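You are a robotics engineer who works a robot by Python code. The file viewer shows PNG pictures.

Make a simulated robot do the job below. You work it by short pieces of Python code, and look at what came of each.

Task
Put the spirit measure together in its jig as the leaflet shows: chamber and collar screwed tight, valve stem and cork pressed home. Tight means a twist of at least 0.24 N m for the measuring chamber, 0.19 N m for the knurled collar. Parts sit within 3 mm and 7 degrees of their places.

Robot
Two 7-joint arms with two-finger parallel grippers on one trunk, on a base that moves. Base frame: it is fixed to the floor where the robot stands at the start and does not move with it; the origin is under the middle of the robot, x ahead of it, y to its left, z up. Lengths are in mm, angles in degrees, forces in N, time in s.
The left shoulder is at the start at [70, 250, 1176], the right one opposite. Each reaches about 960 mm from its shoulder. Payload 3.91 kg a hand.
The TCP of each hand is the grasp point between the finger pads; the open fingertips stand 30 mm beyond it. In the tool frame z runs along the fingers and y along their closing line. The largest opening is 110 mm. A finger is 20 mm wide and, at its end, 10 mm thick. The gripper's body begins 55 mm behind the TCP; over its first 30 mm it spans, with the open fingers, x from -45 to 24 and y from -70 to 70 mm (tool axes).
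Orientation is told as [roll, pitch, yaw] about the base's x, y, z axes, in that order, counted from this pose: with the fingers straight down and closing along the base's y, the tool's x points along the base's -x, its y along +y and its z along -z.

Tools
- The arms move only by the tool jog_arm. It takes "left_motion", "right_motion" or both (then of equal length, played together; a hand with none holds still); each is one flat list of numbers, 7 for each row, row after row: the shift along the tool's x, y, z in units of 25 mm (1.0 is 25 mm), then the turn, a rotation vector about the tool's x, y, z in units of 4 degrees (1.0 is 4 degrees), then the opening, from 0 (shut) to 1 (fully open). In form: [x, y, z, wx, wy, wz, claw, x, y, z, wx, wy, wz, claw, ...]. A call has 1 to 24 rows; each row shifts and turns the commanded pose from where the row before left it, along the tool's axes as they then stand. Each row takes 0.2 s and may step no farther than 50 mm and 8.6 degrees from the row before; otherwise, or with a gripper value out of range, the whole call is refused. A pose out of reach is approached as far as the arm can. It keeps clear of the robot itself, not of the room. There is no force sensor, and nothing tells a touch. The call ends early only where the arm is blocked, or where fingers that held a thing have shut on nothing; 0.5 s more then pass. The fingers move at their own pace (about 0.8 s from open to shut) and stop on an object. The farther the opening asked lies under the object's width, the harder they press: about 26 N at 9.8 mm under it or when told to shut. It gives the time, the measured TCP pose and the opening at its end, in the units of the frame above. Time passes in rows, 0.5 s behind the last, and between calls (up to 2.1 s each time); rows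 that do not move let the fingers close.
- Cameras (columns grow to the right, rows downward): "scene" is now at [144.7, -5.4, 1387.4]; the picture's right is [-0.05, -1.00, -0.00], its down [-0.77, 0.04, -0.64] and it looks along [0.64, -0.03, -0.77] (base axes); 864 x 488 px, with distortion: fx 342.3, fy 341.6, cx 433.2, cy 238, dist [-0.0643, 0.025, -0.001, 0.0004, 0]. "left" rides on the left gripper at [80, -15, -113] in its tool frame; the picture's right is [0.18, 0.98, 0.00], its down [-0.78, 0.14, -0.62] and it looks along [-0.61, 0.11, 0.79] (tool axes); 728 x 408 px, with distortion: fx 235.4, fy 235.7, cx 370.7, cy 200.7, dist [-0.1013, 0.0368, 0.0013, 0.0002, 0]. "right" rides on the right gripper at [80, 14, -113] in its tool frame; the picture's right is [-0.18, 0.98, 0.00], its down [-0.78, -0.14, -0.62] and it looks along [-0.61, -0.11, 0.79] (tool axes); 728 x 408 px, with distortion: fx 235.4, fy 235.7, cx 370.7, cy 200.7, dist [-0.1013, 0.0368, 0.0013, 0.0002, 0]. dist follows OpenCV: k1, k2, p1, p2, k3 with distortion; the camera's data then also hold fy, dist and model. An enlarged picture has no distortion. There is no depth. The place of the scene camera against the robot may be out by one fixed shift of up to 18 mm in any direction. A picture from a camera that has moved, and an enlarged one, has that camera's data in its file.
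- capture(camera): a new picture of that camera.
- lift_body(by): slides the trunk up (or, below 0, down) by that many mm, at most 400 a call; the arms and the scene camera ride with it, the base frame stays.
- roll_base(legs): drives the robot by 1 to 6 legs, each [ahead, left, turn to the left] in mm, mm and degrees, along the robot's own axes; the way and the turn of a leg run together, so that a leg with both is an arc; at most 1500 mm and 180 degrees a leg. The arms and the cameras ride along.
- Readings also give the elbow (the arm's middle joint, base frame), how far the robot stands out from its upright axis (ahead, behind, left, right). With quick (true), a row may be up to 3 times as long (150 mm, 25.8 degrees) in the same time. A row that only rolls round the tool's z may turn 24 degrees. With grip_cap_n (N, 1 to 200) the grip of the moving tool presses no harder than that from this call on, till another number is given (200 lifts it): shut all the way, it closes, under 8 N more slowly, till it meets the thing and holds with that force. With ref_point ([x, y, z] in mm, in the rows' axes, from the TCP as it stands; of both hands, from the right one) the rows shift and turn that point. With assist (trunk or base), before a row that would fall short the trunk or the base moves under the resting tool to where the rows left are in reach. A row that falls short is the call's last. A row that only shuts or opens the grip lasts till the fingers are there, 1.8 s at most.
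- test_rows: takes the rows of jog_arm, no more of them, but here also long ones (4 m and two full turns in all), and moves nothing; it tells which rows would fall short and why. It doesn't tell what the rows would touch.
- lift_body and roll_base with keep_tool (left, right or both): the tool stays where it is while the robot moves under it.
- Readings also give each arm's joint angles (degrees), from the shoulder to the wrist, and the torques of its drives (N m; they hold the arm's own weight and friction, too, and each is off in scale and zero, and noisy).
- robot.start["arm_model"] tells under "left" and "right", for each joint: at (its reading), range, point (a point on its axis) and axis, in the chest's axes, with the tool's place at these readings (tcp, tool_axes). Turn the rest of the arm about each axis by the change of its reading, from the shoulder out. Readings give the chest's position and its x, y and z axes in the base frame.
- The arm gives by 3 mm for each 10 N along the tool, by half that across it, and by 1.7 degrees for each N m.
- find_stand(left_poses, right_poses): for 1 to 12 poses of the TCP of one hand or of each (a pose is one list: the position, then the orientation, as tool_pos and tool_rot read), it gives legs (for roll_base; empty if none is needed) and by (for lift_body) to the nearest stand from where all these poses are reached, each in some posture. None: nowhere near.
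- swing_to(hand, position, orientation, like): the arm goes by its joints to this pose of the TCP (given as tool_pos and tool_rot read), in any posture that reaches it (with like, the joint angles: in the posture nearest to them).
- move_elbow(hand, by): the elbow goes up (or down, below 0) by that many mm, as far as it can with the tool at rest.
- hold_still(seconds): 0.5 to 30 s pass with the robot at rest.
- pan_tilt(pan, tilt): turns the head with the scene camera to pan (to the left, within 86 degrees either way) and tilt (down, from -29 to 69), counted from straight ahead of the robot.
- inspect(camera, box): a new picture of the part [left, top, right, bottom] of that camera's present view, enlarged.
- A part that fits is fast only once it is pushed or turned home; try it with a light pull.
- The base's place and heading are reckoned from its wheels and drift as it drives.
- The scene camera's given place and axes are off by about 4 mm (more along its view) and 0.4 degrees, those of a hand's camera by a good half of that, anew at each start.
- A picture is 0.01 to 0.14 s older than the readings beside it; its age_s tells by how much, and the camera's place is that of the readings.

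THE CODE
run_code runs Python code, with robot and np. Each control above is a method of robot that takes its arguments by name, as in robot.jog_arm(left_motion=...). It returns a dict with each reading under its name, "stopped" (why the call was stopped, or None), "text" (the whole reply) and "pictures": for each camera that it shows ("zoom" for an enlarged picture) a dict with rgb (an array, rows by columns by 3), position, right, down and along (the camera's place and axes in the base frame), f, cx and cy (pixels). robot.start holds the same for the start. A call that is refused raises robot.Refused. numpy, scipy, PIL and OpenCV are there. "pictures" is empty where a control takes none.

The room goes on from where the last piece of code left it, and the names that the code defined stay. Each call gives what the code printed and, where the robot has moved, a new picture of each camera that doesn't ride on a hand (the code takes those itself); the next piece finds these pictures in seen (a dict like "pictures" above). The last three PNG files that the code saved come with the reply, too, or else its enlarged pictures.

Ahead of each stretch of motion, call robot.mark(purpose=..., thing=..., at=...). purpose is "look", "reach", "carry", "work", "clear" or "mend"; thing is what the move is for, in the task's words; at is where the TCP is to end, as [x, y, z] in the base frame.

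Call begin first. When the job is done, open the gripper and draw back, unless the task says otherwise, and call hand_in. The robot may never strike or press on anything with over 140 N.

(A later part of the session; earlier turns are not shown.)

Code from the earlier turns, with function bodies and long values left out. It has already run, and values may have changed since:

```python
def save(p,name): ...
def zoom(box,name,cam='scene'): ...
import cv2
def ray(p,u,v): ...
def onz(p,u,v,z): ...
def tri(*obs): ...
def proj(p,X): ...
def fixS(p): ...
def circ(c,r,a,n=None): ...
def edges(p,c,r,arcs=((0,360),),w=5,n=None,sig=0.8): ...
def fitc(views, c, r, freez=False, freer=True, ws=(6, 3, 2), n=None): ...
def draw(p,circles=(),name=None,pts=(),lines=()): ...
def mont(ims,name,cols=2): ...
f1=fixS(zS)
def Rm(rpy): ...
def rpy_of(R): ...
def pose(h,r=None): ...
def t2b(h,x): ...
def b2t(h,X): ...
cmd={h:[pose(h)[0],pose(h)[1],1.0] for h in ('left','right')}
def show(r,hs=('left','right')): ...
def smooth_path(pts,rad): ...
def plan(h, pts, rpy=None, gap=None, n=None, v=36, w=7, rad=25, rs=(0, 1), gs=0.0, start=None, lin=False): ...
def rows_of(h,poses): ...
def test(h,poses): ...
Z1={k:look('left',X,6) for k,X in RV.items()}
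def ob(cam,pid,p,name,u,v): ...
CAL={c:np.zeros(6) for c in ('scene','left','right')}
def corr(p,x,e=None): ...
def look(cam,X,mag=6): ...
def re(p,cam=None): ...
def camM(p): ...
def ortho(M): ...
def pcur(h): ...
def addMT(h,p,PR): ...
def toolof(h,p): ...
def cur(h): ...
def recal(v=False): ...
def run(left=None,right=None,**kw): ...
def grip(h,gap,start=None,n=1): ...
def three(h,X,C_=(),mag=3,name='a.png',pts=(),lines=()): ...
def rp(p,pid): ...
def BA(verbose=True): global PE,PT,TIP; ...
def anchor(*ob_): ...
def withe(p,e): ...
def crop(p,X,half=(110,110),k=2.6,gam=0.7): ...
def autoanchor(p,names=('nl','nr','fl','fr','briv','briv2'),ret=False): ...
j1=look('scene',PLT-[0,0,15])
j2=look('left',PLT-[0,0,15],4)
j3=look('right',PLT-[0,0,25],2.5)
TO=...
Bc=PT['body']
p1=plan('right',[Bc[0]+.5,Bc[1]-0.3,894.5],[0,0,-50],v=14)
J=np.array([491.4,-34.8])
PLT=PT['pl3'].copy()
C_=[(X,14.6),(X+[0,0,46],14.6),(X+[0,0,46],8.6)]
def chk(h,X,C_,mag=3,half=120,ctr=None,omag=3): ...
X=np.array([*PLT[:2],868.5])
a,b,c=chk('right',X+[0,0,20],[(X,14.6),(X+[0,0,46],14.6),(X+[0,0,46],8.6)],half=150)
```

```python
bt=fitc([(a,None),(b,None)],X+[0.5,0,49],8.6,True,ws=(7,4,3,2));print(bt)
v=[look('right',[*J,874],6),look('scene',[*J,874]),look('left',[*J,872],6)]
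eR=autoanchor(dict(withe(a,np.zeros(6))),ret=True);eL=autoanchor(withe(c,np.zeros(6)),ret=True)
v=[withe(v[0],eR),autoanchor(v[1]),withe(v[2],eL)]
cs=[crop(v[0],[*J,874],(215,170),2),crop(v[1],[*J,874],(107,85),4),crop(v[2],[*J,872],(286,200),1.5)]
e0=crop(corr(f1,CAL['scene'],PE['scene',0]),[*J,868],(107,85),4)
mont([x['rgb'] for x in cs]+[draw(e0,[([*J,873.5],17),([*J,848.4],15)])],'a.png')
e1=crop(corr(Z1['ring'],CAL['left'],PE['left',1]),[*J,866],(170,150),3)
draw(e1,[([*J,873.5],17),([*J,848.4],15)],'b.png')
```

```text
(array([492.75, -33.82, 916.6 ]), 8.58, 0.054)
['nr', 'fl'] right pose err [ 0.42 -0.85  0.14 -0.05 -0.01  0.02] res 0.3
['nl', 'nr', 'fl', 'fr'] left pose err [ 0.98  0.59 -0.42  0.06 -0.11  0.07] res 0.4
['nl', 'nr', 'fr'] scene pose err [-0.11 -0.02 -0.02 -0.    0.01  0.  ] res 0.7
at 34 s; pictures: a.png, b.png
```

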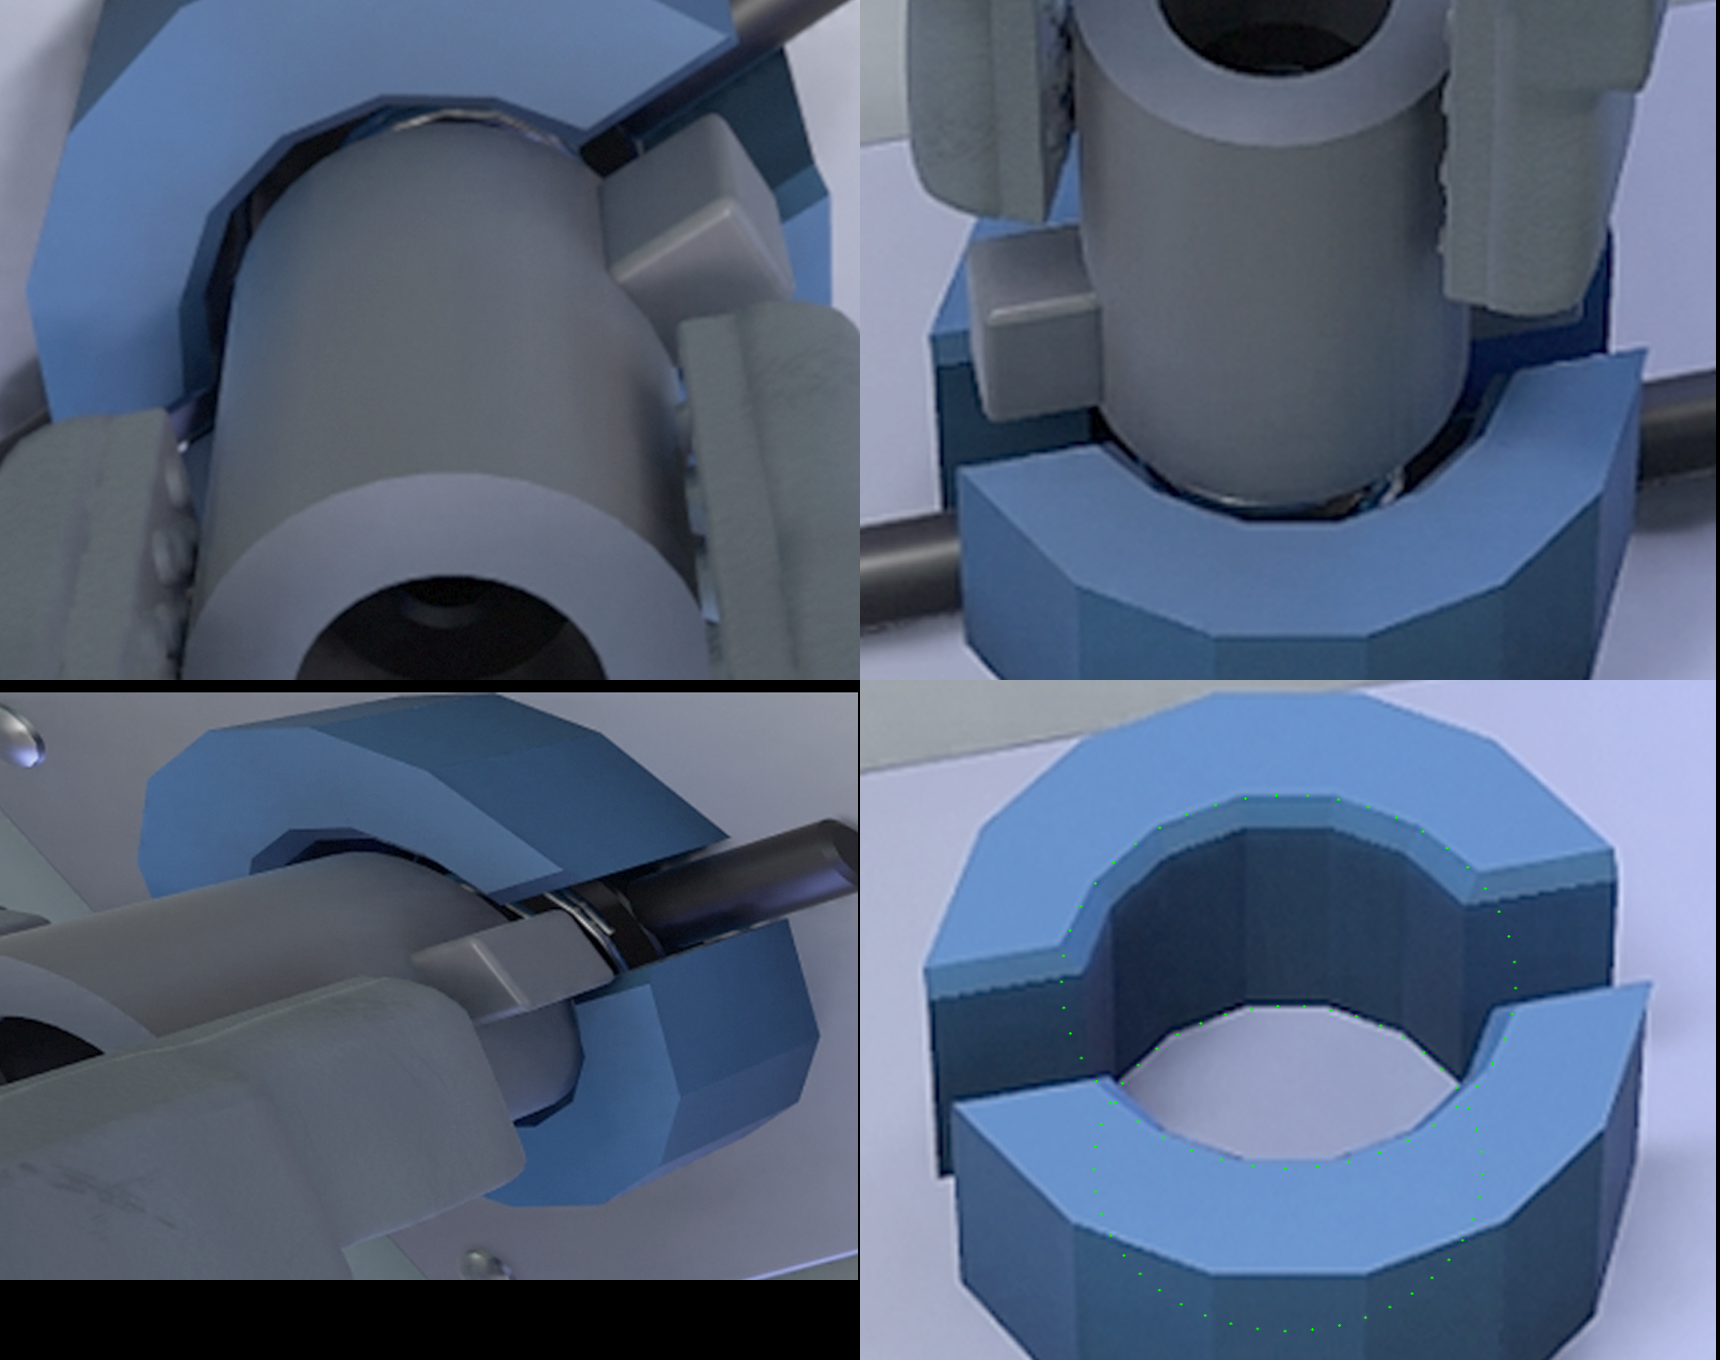

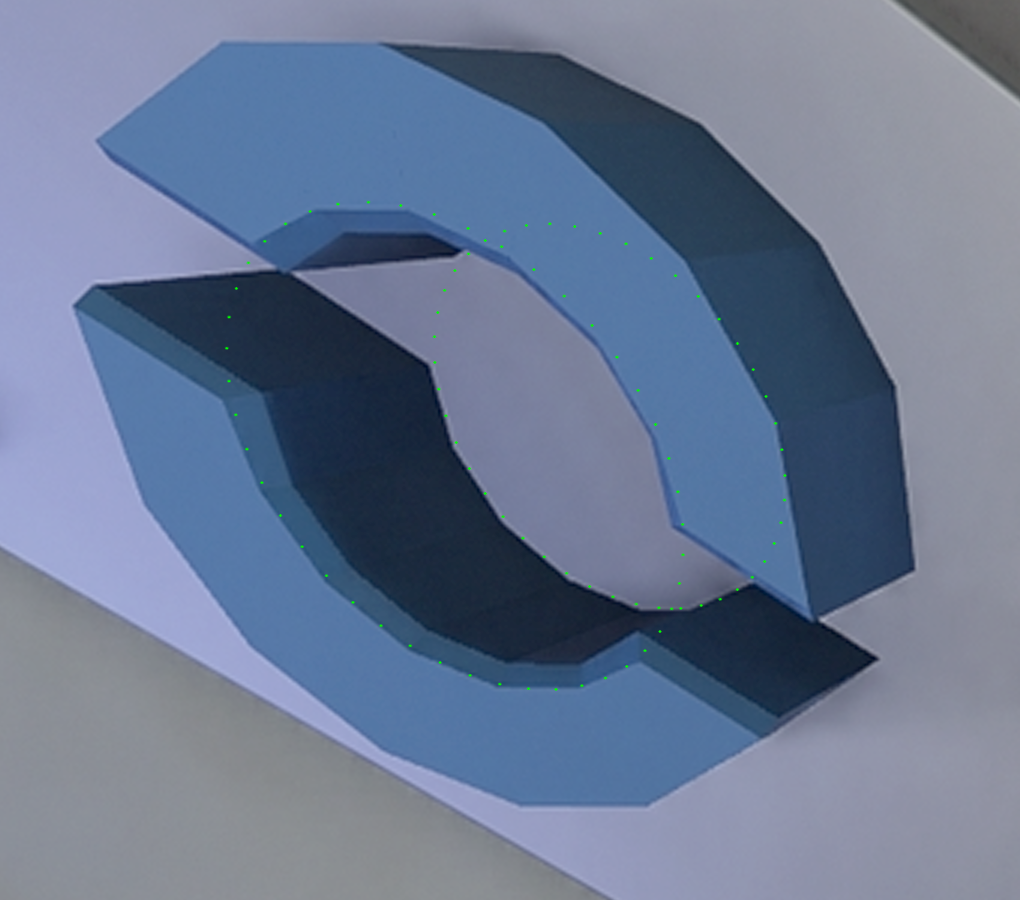

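```python
robot.mark(purpose='carry',thing='valve body',at=[490.8,-35.2,919])
r=run(right=plan('right',[490.8,-35.1,924],n=2)+plan('right',[490.8,-35.1,918],n=3,start=(np.array([490.8,-35.1,924]),*cmd['right'][1:])))
X=np.array([*J,863.3])
a,b,c=chk('right',X+[0,0,20],[(X+[0,0,46],14.6),(X+[0,0,46],8.6)],half=150)
print(fitc([(a,None),(b,None)],X+[0,0,46],8.6,True,ws=(7,4,3,2)))
```

```text
t 35.6 stopped None chest [5.3, 0.0, 1174.3]
right [491.0, -35.2, 919.7] [0.2, -0.3, -15.6] gap 28.4 q [85.0, 25.0, -94.1, 110.6, -96.9, 85.7, -78.5] tau [27.72, -1.21, 11.62, 2.41, -0.09, 0.32, 0.01] el [441.3, -398.6, 1142.1]
right err [ 0.2 -0.1  1.7] [ 0.11 -0.34 -0.1 ]
right now [490.38 -33.3  920.78] [  0.06  -0.15 -15.62] err [-0.42  1.8   2.78]
['nr', 'fl'] right pose err [ 0.48 -0.74 -0.57 -0.03 -0.02  0.  ] res 0.7
['nl', 'nr', 'fr'] scene pose err [-0.08 -0.05  0.   -0.01  0.01  0.  ] res 0.7
['nl', 'nr', 'fl'] left pose err [ 0.58  0.29 -0.7   0.11 -0.08  0.06] res 0.5
(array([491.68, -34.08, 909.43]), 8.63, 0.064)
at 36 s; pictures: scene, a.png
```

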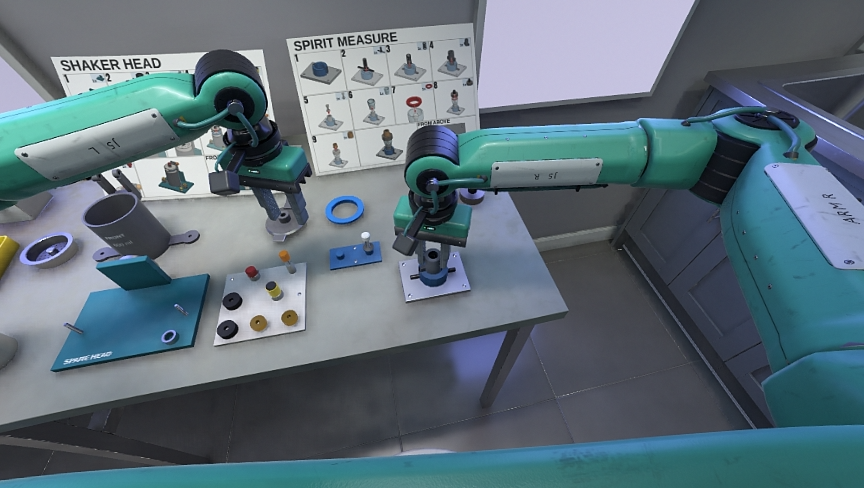

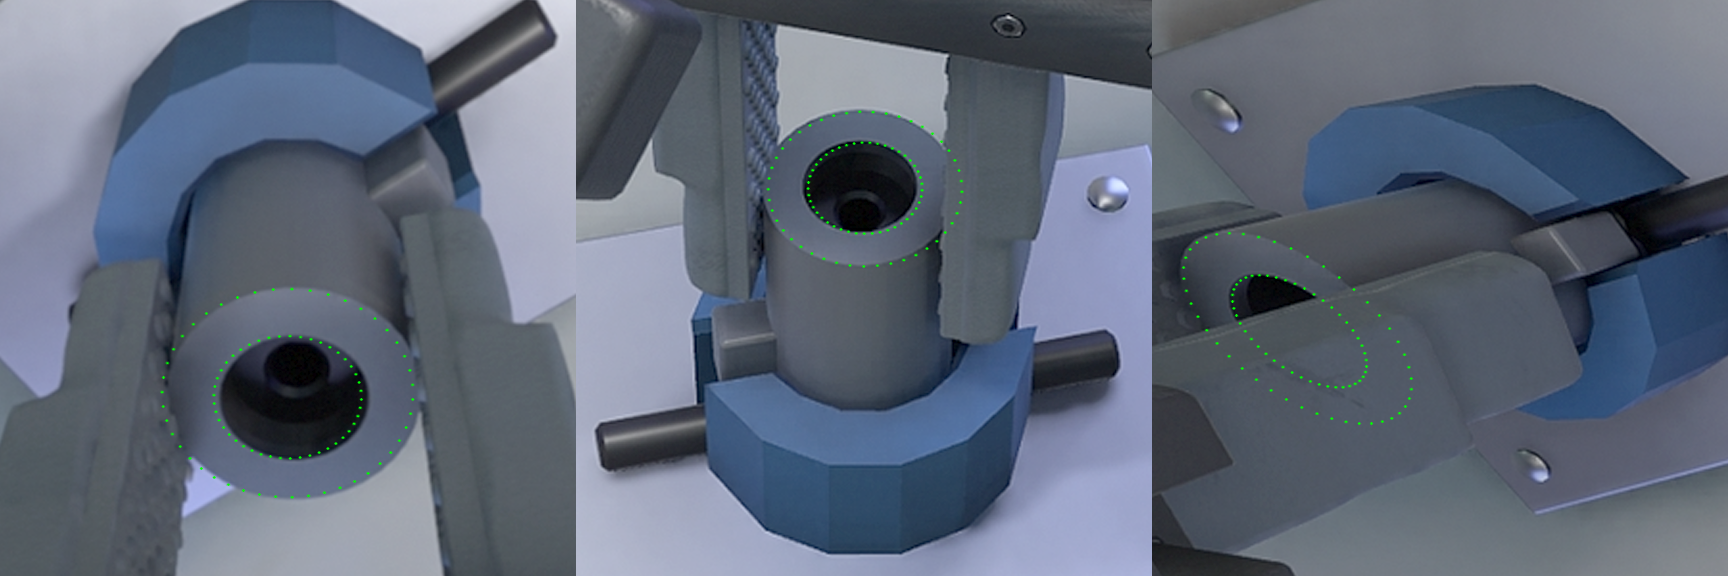

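```python
robot.mark(purpose='carry',thing='valve body',at=[490.8,-35.1,912])
r=run(right=plan('right',[490.8,-35.1,909.8],n=4))
X=np.array([*J,856.5])
a,b,c=chk('right',X+[0,0,25],[(X+[0,0,46],14.6),(X+[0,0,46],8.6)],half=150)
print(fitc([(a,None),(b,None)],X+[0,0,46],8.6,True,ws=(7,4,3,2)))
```

```text
t 36.7 stopped None chest [5.2, -0.1, 1174.3]
right [492.6, -34.6, 910.5] [0.1, -0.3, -15.6] gap 28.4 q [84.3, 25.0, -94.6, 110.3, -97.7, 85.2, -78.5] tau [25.96, -1.29, 11.11, 2.49, -0.04, 0.27, 0.02] el [438.2, -400.7, 1138.2]
right err [1.8 0.5 0.7] [ 0.02 -0.32 -0.1 ]
right now [490.2  -34.   911.83] [  0.04  -0.25 -15.71] err [-0.6   1.1   2.03]
['nr', 'fl'] right pose err [ 0.45 -0.29 -0.41 -0.04 -0.    0.06] res 0.4
['nl', 'nr', 'fr'] scene pose err [-0.07 -0.07  0.01 -0.01  0.   -0.  ] res 0.7
['nl', 'nr', 'fl', 'fr'] left pose err [ 0.65  0.25 -0.74  0.11 -0.1   0.03] res 0.6
(array([491.54, -34.22, 901.26]), 8.81, 0.118)
at 37 s; pictures: scene, a.png
```

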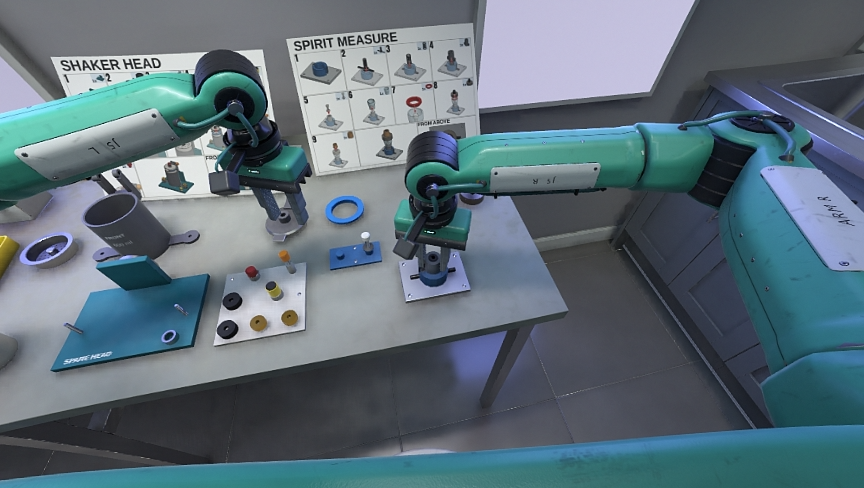

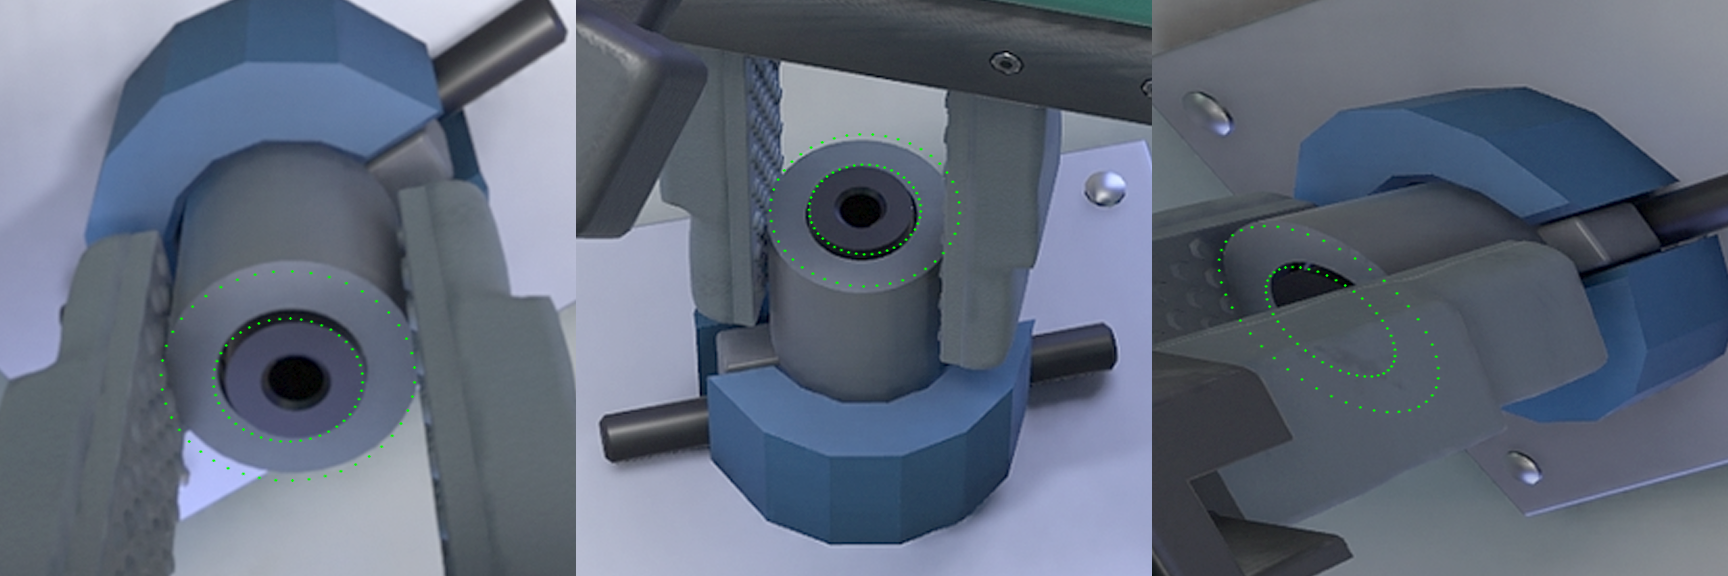

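```python
robot.mark(purpose='clear',thing='valve body',at=[545,-265,990])
p0=grip('right',75)
p1=plan('right',[[490.8,-35.1,965],[545,-265,990]],[0,0,22],v=36,rad=25,rs=(0.2,1),start=p0[-1])
r=run(right=p0+p1)
ST=PT['stemtop'].copy()
robot.mark(purpose='reach',thing='valve stem',at=[ST[0],ST[1],942])
r=run(left=plan('left',[[ST[0]-2,ST[1]+8,970],[ST[0],ST[1],941]],[0,0,20],v=30,rad=25,rs=(0,0.9)))
a,b,c=chk('left',ST-[0,0,20],[(ST,6),(ST-[0,0,2],8)],half=130)
jv=[autoanchor(x) for x in (look('scene',[*J,890]),look('left',[*J,880],2.5),look('right',[*J,880],3))]
mont([draw(x,[(PLT,8)]) for x in jv],'b.png')
```

```text
t 40.2 stopped None chest [4.8, -0.6, 1176.5]
right [545.0, -263.4, 989.5] [0.1, -0.3, 21.8] gap 74.9 q [90.2, 54.1, -89.3, 110.8, -89.9, 90.4, -145.1] tau [24.64, -0.48, 11.41, 1.48, -0.23, 0.55, 0.03] el [322.5, -563.8, 1178.0]
right err [ 0.   1.6 -0.5] [ 0.2  -0.24 -0.2 ]
right now [ 544.84 -264.14  990.2 ] [ 0.12 -0.35 21.74] err [-0.16  0.86  0.2 ]
t 42.3 stopped None chest [5.2, -1.0, 1176.8]
left [554.6, 86.8, 940.1] [0.2, -0.3, 20.0] gap 40.2 q [82.4, 30.3, -86.8, 103.7, -97.0, 91.0, -86.9] tau [27.87, 0.45, 8.8, 1.92, -0.2, -0.07, -0.11] el [420.6, 433.0, 1131.9]
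left err [ 1.74 -1.58 -0.9 ] [ 0.29 -0.21  0.  ]
left now [552.51  86.72 941.8 ] [ 0.25 -0.3  20.09] err [-0.35 -1.66  0.8 ]
['briv', 'briv2'] left pose err [ 1.39 -0.13  0.33 -0.   -0.06 -0.02] res 0.4
['fl', 'briv', 'briv2'] scene pose err [-0.12 -0.05 -0.09 -0.01  0.02 -0.  ] res 0.3
['briv'] right pose err [-0.02 -0.01 -0.02 -0.    0.    0.  ] res 0.0
['nl', 'nr', 'fl', 'fr'] scene pose err [-0.13 -0.06 -0.06 -0.01  0.02 -0.  ] res 0.3
['fl'] left pose err [ 1.21  0.38  0.15  0.01 -0.05  0.03] res 0.5
['briv'] right pose err [-0.04 -0.01 -0.03 -0.01  0.    0.01] res 0.0
at 42 s; pictures: scene, a.png, b.png
```

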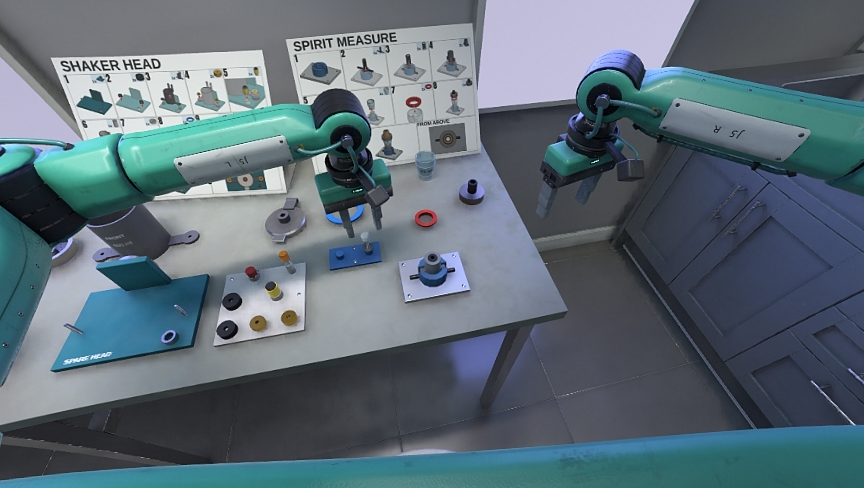

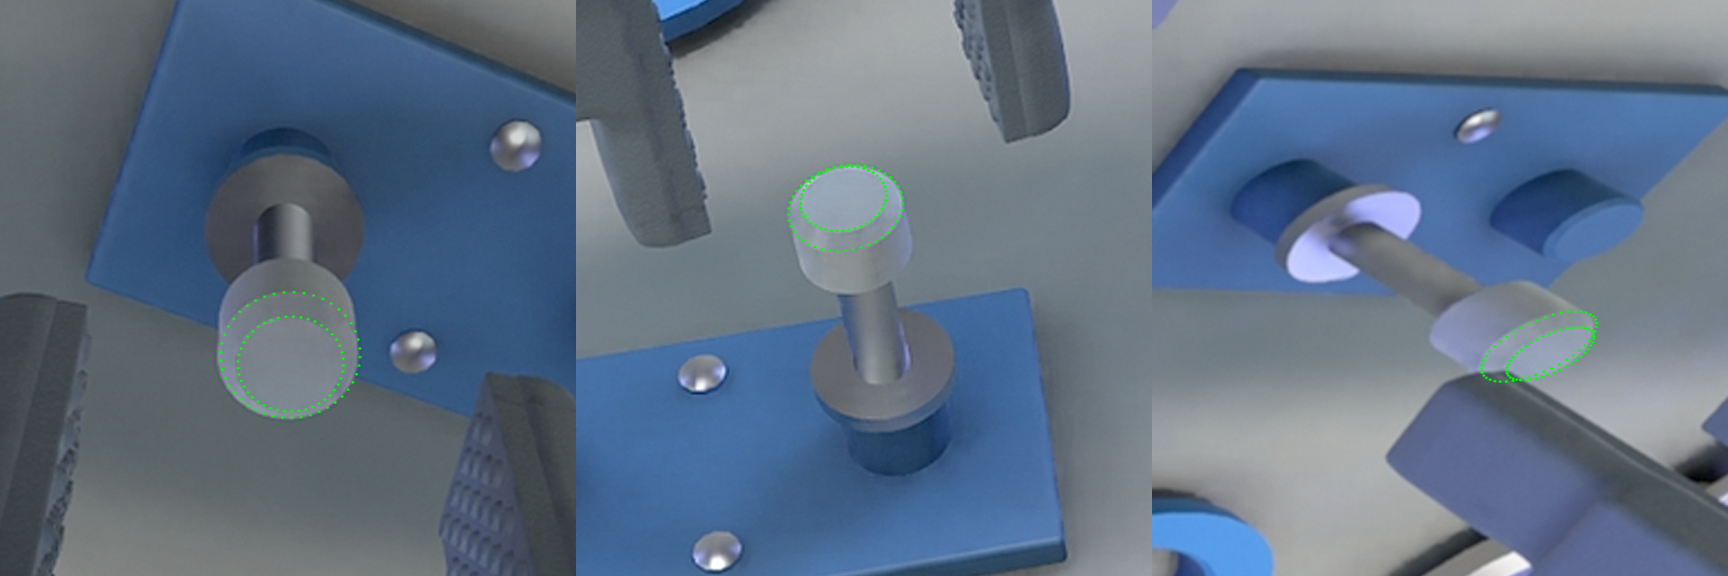

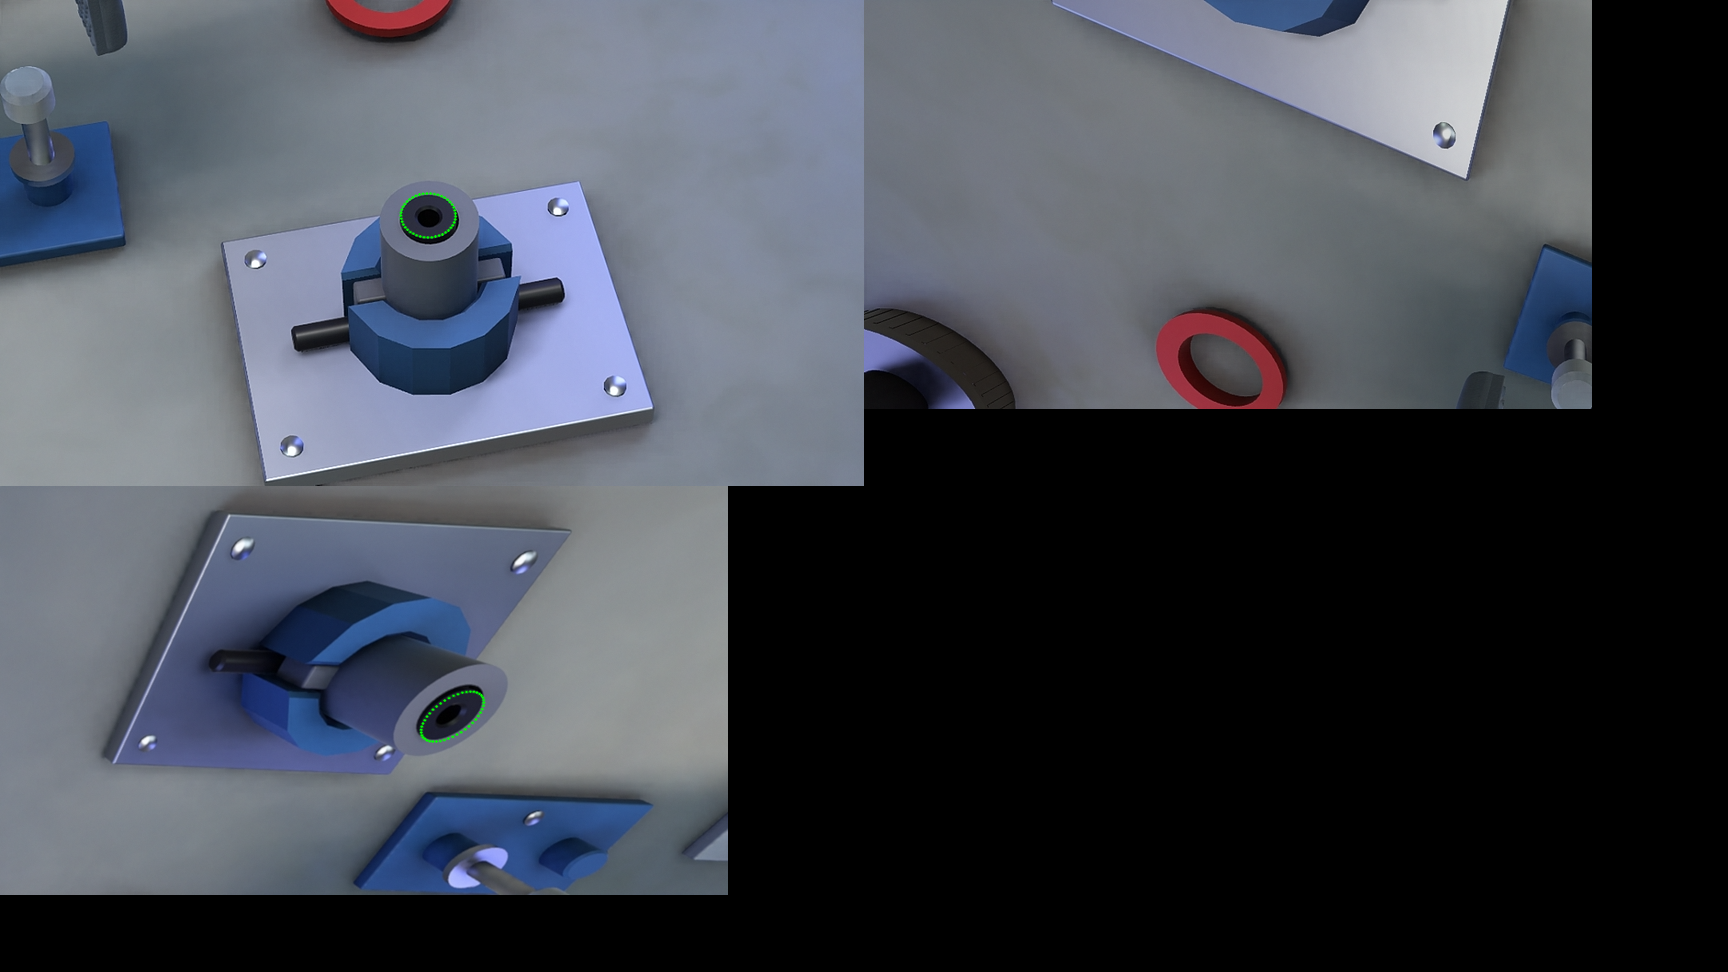

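```python
jr=jv[2]; eRw=anchor((jr,'nr',243,548-486),(jr,'nl',524,561.5-486),(jr,'fr',147.5,743-486),(jr,'briv',533,818-486)); jr=withe(jr,eRw)
jr6=withe(look('right',PLT,6),eRw)
print('body top',fitc([(jv[0],None),(jr6,None)],[491.5,-34.3,902],14.5,True,ws=(6,3,2)))
ph=fitc([(jv[0],None),(jr6,None)],PLT,8,True,ws=(3,2));print('plunger',ph)
print('hole',fitc([(jv[0],None),(jr6,None)],PLT-[0,0,1],3.2,True,ws=(3,2)))
print('disc',fitc([(a,((100,300),)),(b,((60,120),(240,330))),(c,((-90,20),))],ST-[0,0,37],10,True,ws=(5,3,2)))
mont([draw(crop(x,PLT,(hh,hh),288/hh),[(PLT,4.2),(PLT-[0,0,1],3.2)]) for x,hh in ((jv[0],60),(jr6,130))],'b.png')
robot.mark(purpose='reach',thing='valve stem',at=[ST[0],ST[1],911])
p1=plan('left',[ST[0]-0.5,ST[1]+0.6,910],[-0.15,0.2,20],v=14)
r=run(left=p1+grip('left',0,p1[-1]))
a,b,c=chk('left',ST-[0,0,20],[(ST,6),(ST-[0,0,2],8)],half=130)
```

```text
right pose err [0.5  0.27 0.12 0.02 0.   0.07] res 0.8
body top (array([490.94, -34.21, 901.88]), 14.6, 0.086)
plunger (array([491.58, -33.95, 902.85]), 8.04, 0.094)
hole (array([491.63, -33.98, 902.12]), 3.14, 0.091)
disc (array([553.12,  88.24, 862.41]), 10.55, 0.081)
t 43.7 stopped None chest [5.2, -1.1, 1176.8]
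left [551.8, 88.7, 912.2] [-0.2, 0.0, 20.0] gap 14.6 q [79.9, 30.7, -88.1, 103.5, -99.4, 88.5, -87.2] tau [28.43, 0.66, 9.27, 2.78, -0.18, 0.05, 0.05] el [420.6, 436.9, 1111.5]
left err [-0.56 -0.28  2.2 ] [ 0.02 -0.21  0.  ]
left now [550.75  88.65 911.19] [-0.21  0.08 19.95] err [-1.61 -0.32  1.19]
['briv'] left pose err [ 1.06 -0.42  0.14 -0.01 -0.03 -0.01] res 0.3
['fl', 'briv', 'briv2'] scene pose err [-0.1  -0.05 -0.08 -0.01  0.02 -0.  ] res 0.2
['briv'] right pose err [-0.01 -0.   -0.01 -0.    0.    0.  ] res 0.0
at 44 s; pictures: scene, b.png, a.png
```

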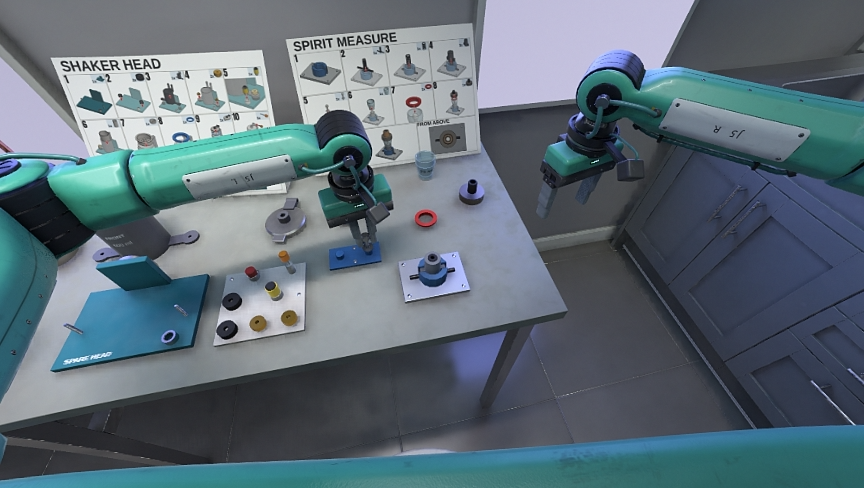

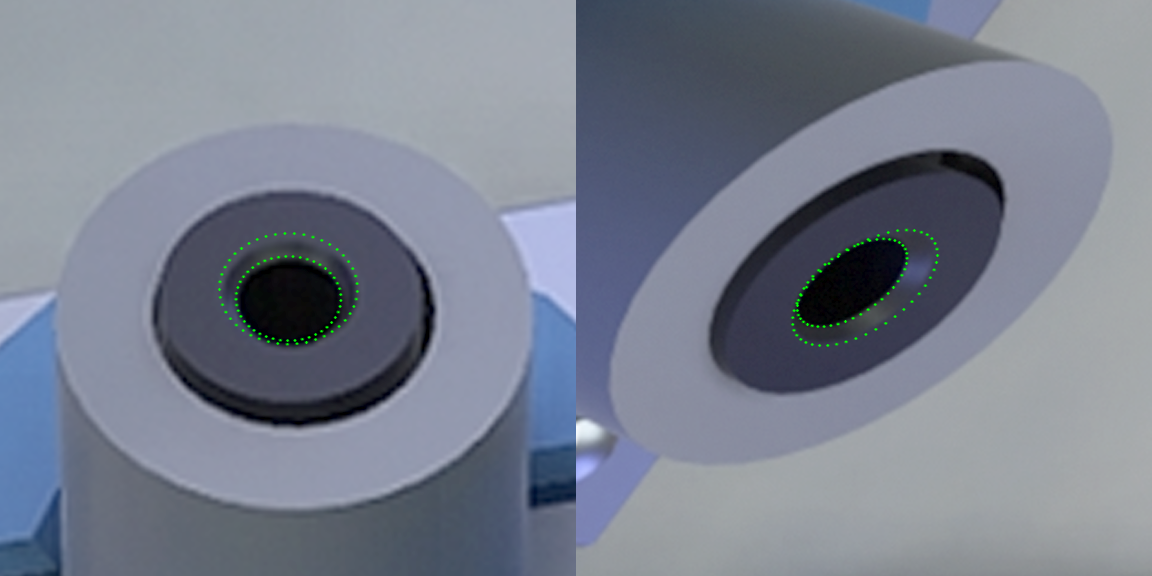

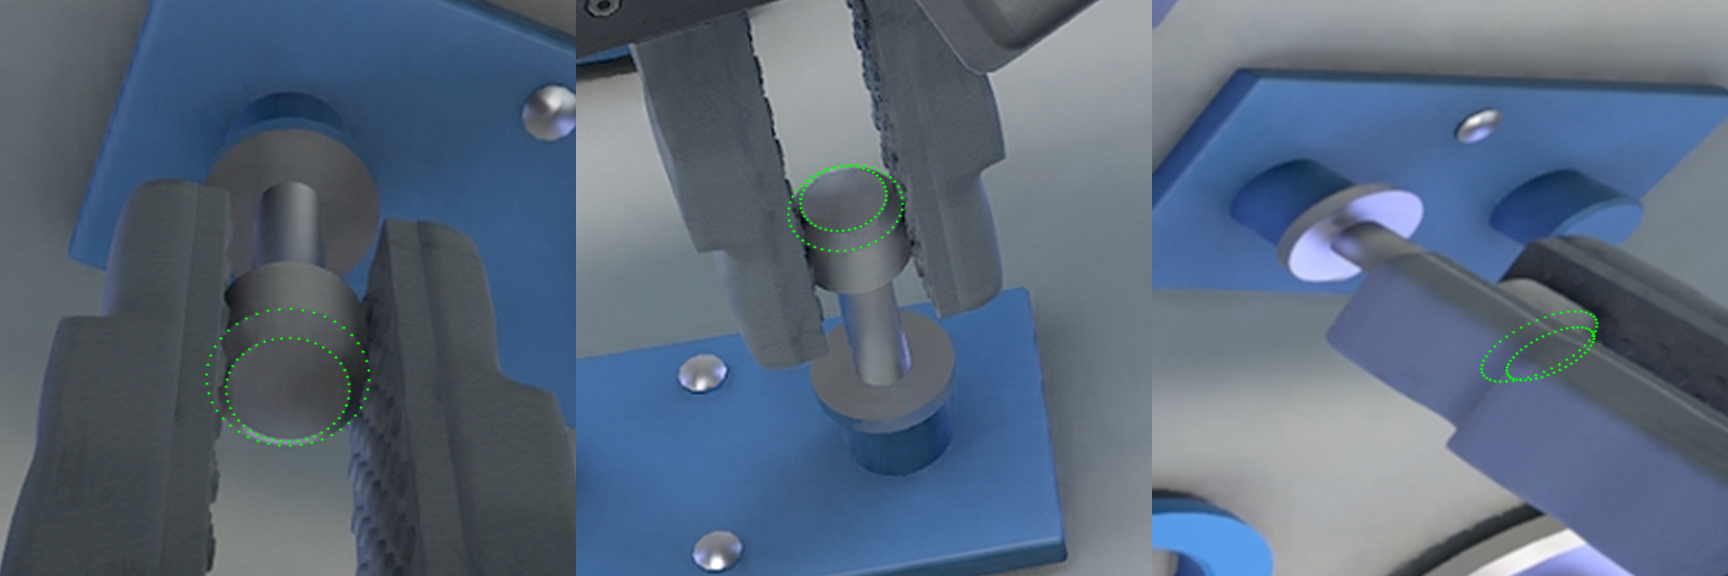

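```python
PH=np.array([491.6,-33.97,902.9])
robot.mark(purpose='carry',thing='valve stem',at=[491,-34,972])
P0=cmd['left'][0]
r=run(left=plan('left',[[P0[0],P0[1],985],[491,-34,985],[491,-34,971]],[-0.15,0.2,20],v=24,rad=30))
def sv(X,lm=4):
    return [autoanchor(look('left',X,lm)),autoanchor(look('scene',X)),withe(look('right',X,5),rerr())]
def rerr(h='right',names=('nl','nr','fl','fr','briv')):
    # pose error of a resting hand camera by template matching of the rivets against the anchored reference
    p=look(h,REF[h][1],REF[h][2]); ref=REF[h][0]; o=[]
    for n in names:
        u,v=proj(ref,PT[n])[0];u2,v2=proj(p,PT[n])[0]
        if min(u,v,u2,v2)<22 or max(u,u2)>706 or max(v,v2)>386: continue
        T=cv2.getRectSubPix(ref['rgb'],(31,31),(u,v));I=cv2.getRectSubPix(p['rgb'],(55,55),(u2,v2))
        m=cv2.matchTemplate(cv2.resize(I,None,fx=4,fy=4),cv2.resize(T,None,fx=4,fy=4),cv2.TM_CCOEFF_NORMED);_,mx,_,l=cv2.minMaxLoc(m)
        if mx>0.75:o.append((p,n,u2+l[0]/4-12,v2+l[1]/4-12))
    print([x[1] for x in o],end=' '); return anchor(*o) if o else np.zeros(6)
REF={'right':(jr,[*J,880],3)}
a,b,c=sv(PH+[0,0,10])
X=np.array([*PH[:2],923.4])
C_=[(PH,8),(X,10.5),(X+[0,0,37.5],6)]
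mont([draw(crop(x,PH+[0,0,22],(hh,hh),288/hh),C_) for x,hh in zip((a,b,c),(110,100,200))]+[crop(x,PH+[0,0,8],(hh,hh),288/hh)['rgb'] for x,hh in zip((a,b,c),(80,60,120))],'a.png',3)
```

```text
t 46.5 stopped None chest [5.7, -2.0, 1176.5]
left [491.9, -35.1, 970.8] [-0.2, 0.0, 20.0] gap 14.6 q [84.9, 15.2, -86.4, 104.5, -94.5, 93.1, -71.1] tau [27.71, 0.24, 9.08, 1.77, -0.19, -0.17, -0.11] el [458.3, 336.7, 1143.2]
left err [ 0.9 -1.1 -0.2] [ 0.02 -0.21  0.  ]
left now [491.78 -34.6  971.5 ] [-0.18  0.06 19.93] err [ 0.78 -0.6   0.5 ]
['nl', 'fr'] left pose err [-0.32  0.18 -0.27  0.01  0.02  0.02] res 0.2
['nr', 'fr'] scene pose err [-0.06 -0.07 -0.02 -0.01  0.01 -0.01] res 0.3
['nl', 'nr', 'fl', 'fr'] right pose err [ 0.2  -0.03  0.2   0.02  0.01  0.  ] res 0.3
at 46 s; pictures: scene, a.png
```

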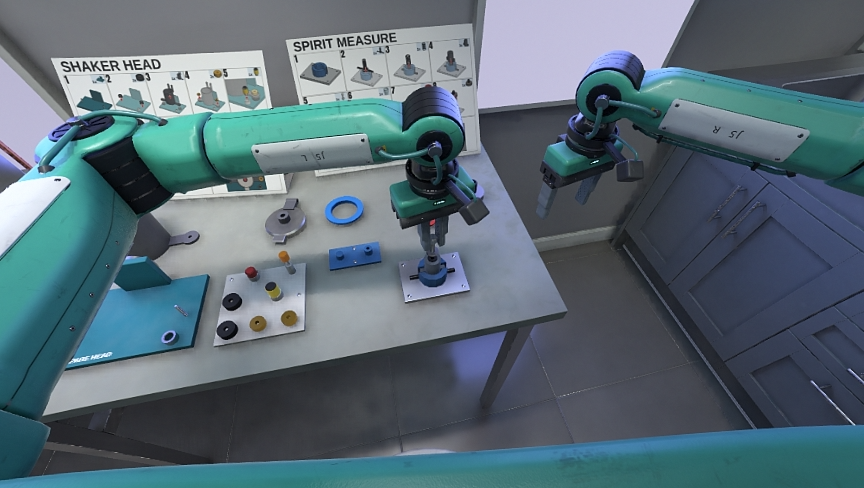

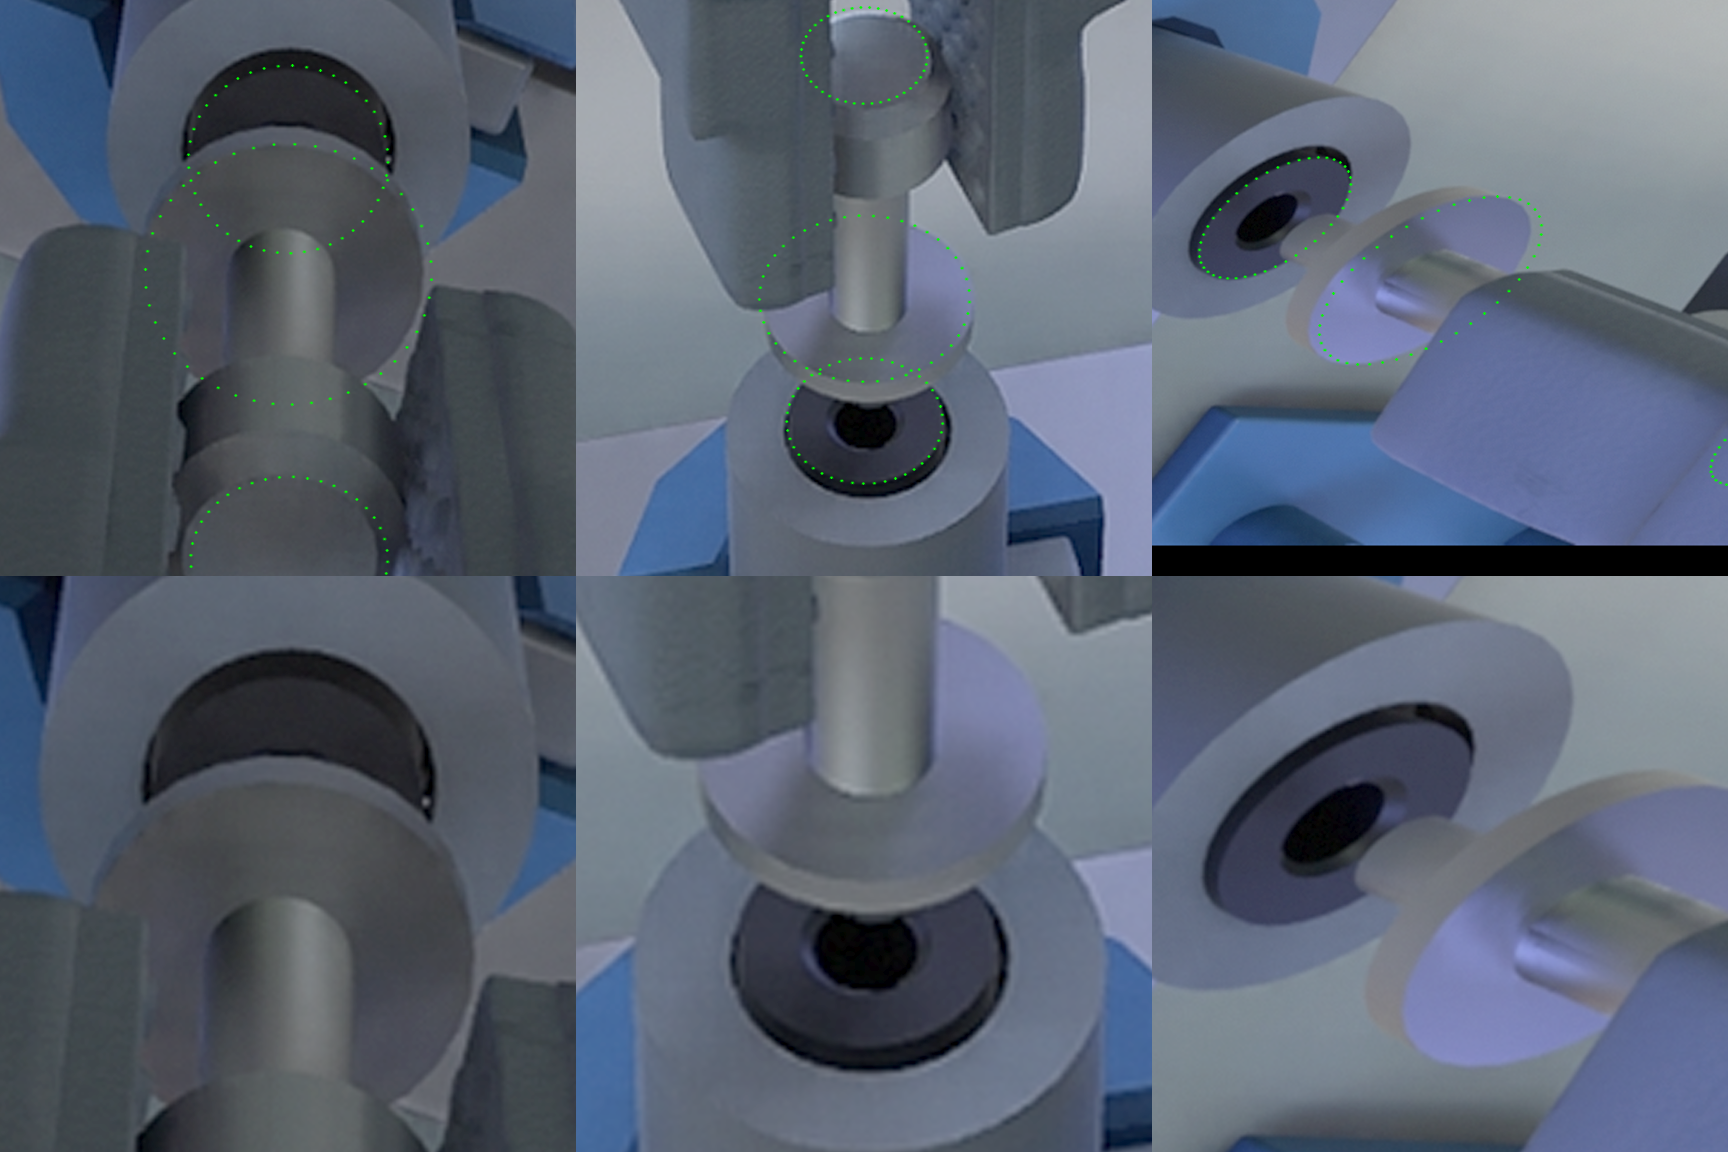

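```python
def stemfit(z):
    D=fitc([(a,((110,290),)),(b,((120,330),)),(c,((170,360),))],[*PH[:2],z],10.5,True,ws=(6,3,2));print('disc',D)
    T=fitc([(a,((130,270),(-30,70))),(b,((150,400),))],D[0]+[0,0,37.5],6,False,False,ws=(5,3,2));print('top',T)
    return D[0],T[0]
D,T=stemfit(922.4)
C_=[(D,10.5),(T,6),(D-[0,0,13],3),(D-[0,0,3],10.5)]
mont([draw(crop(x,PH+[0,0,22],(hh,hh),288/hh),C_) for x,hh in zip((a,b,c),(110,100,140))],'a.png',3)
```

```text
disc (array([491.96, -34.39, 922.65]), 10.49, 0.073)
top (array([492.04, -34.33, 960.15]), 6.0, 0.122)
at 46 s; pictures: a.png
```

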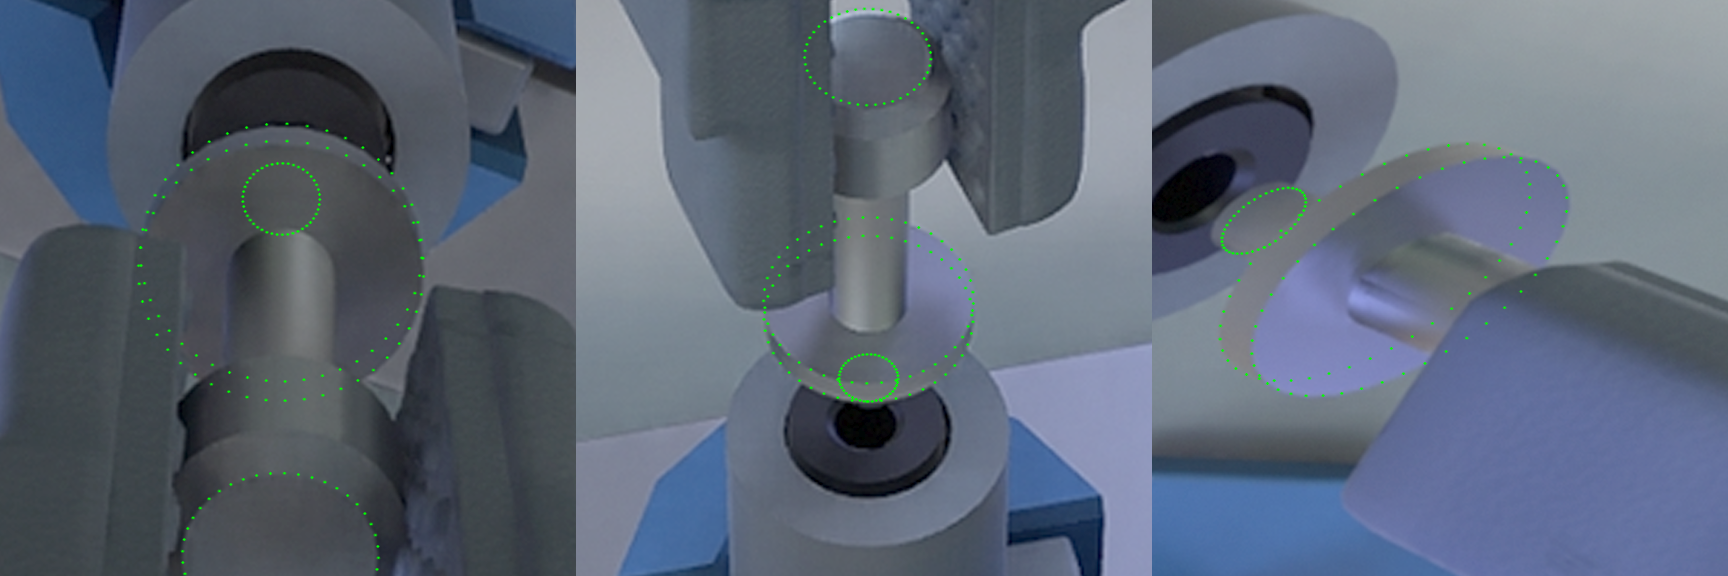

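```python
robot.mark(purpose='carry',thing='valve stem',at=[490.8,-33.8,961])
r=run(left=plan('left',[490.8,-33.8,961],n=5))
a,b,c=sv(PH+[0,0,10])
D,T=stemfit(912.6)
def stemshow():
    C_=[(D,10.5),(T,6),(D-[0,0,3],10.5)]
    mont([draw(crop(x,D+[0,0,5],(hh,hh),288/hh),C_) for x,hh in zip((a,b,c),(130,110,160))],'a.png',3)
stemshow()
```

```text
t 47.7 stopped None chest [5.6, -2.2, 1176.4]
left [490.6, -33.5, 961.9] [-0.2, 0.0, 20.0] gap 14.6 q [84.1, 15.5, -87.1, 104.7, -95.5, 92.4, -71.1] tau [28.28, 0.71, 9.48, 2.24, -0.26, 0.02, -0.04] el [459.1, 338.6, 1137.8]
left err [-0.2  0.3  0.9] [ 0.02 -0.21  0.  ]
left now [491.48 -34.14 961.05] [-0.28 -0.05 20.01] err [ 0.68 -0.34  0.05]
['nl', 'fr'] left pose err [-0.95  0.8  -0.08  0.06  0.06 -0.02] res 0.3
['nr', 'fl', 'fr'] scene pose err [-0.02 -0.09 -0.01 -0.01  0.    0.  ] res 0.8
['nl', 'nr', 'fl', 'fr'] right pose err [ 0.21  0.01  0.27  0.03  0.01 -0.01] res 0.3
disc (array([491.25, -33.26, 912.65]), 10.53, 0.063)
top (array([490.98, -33.32, 950.15]), 6.0, 0.126)
at 48 s; pictures: scene, a.png
```

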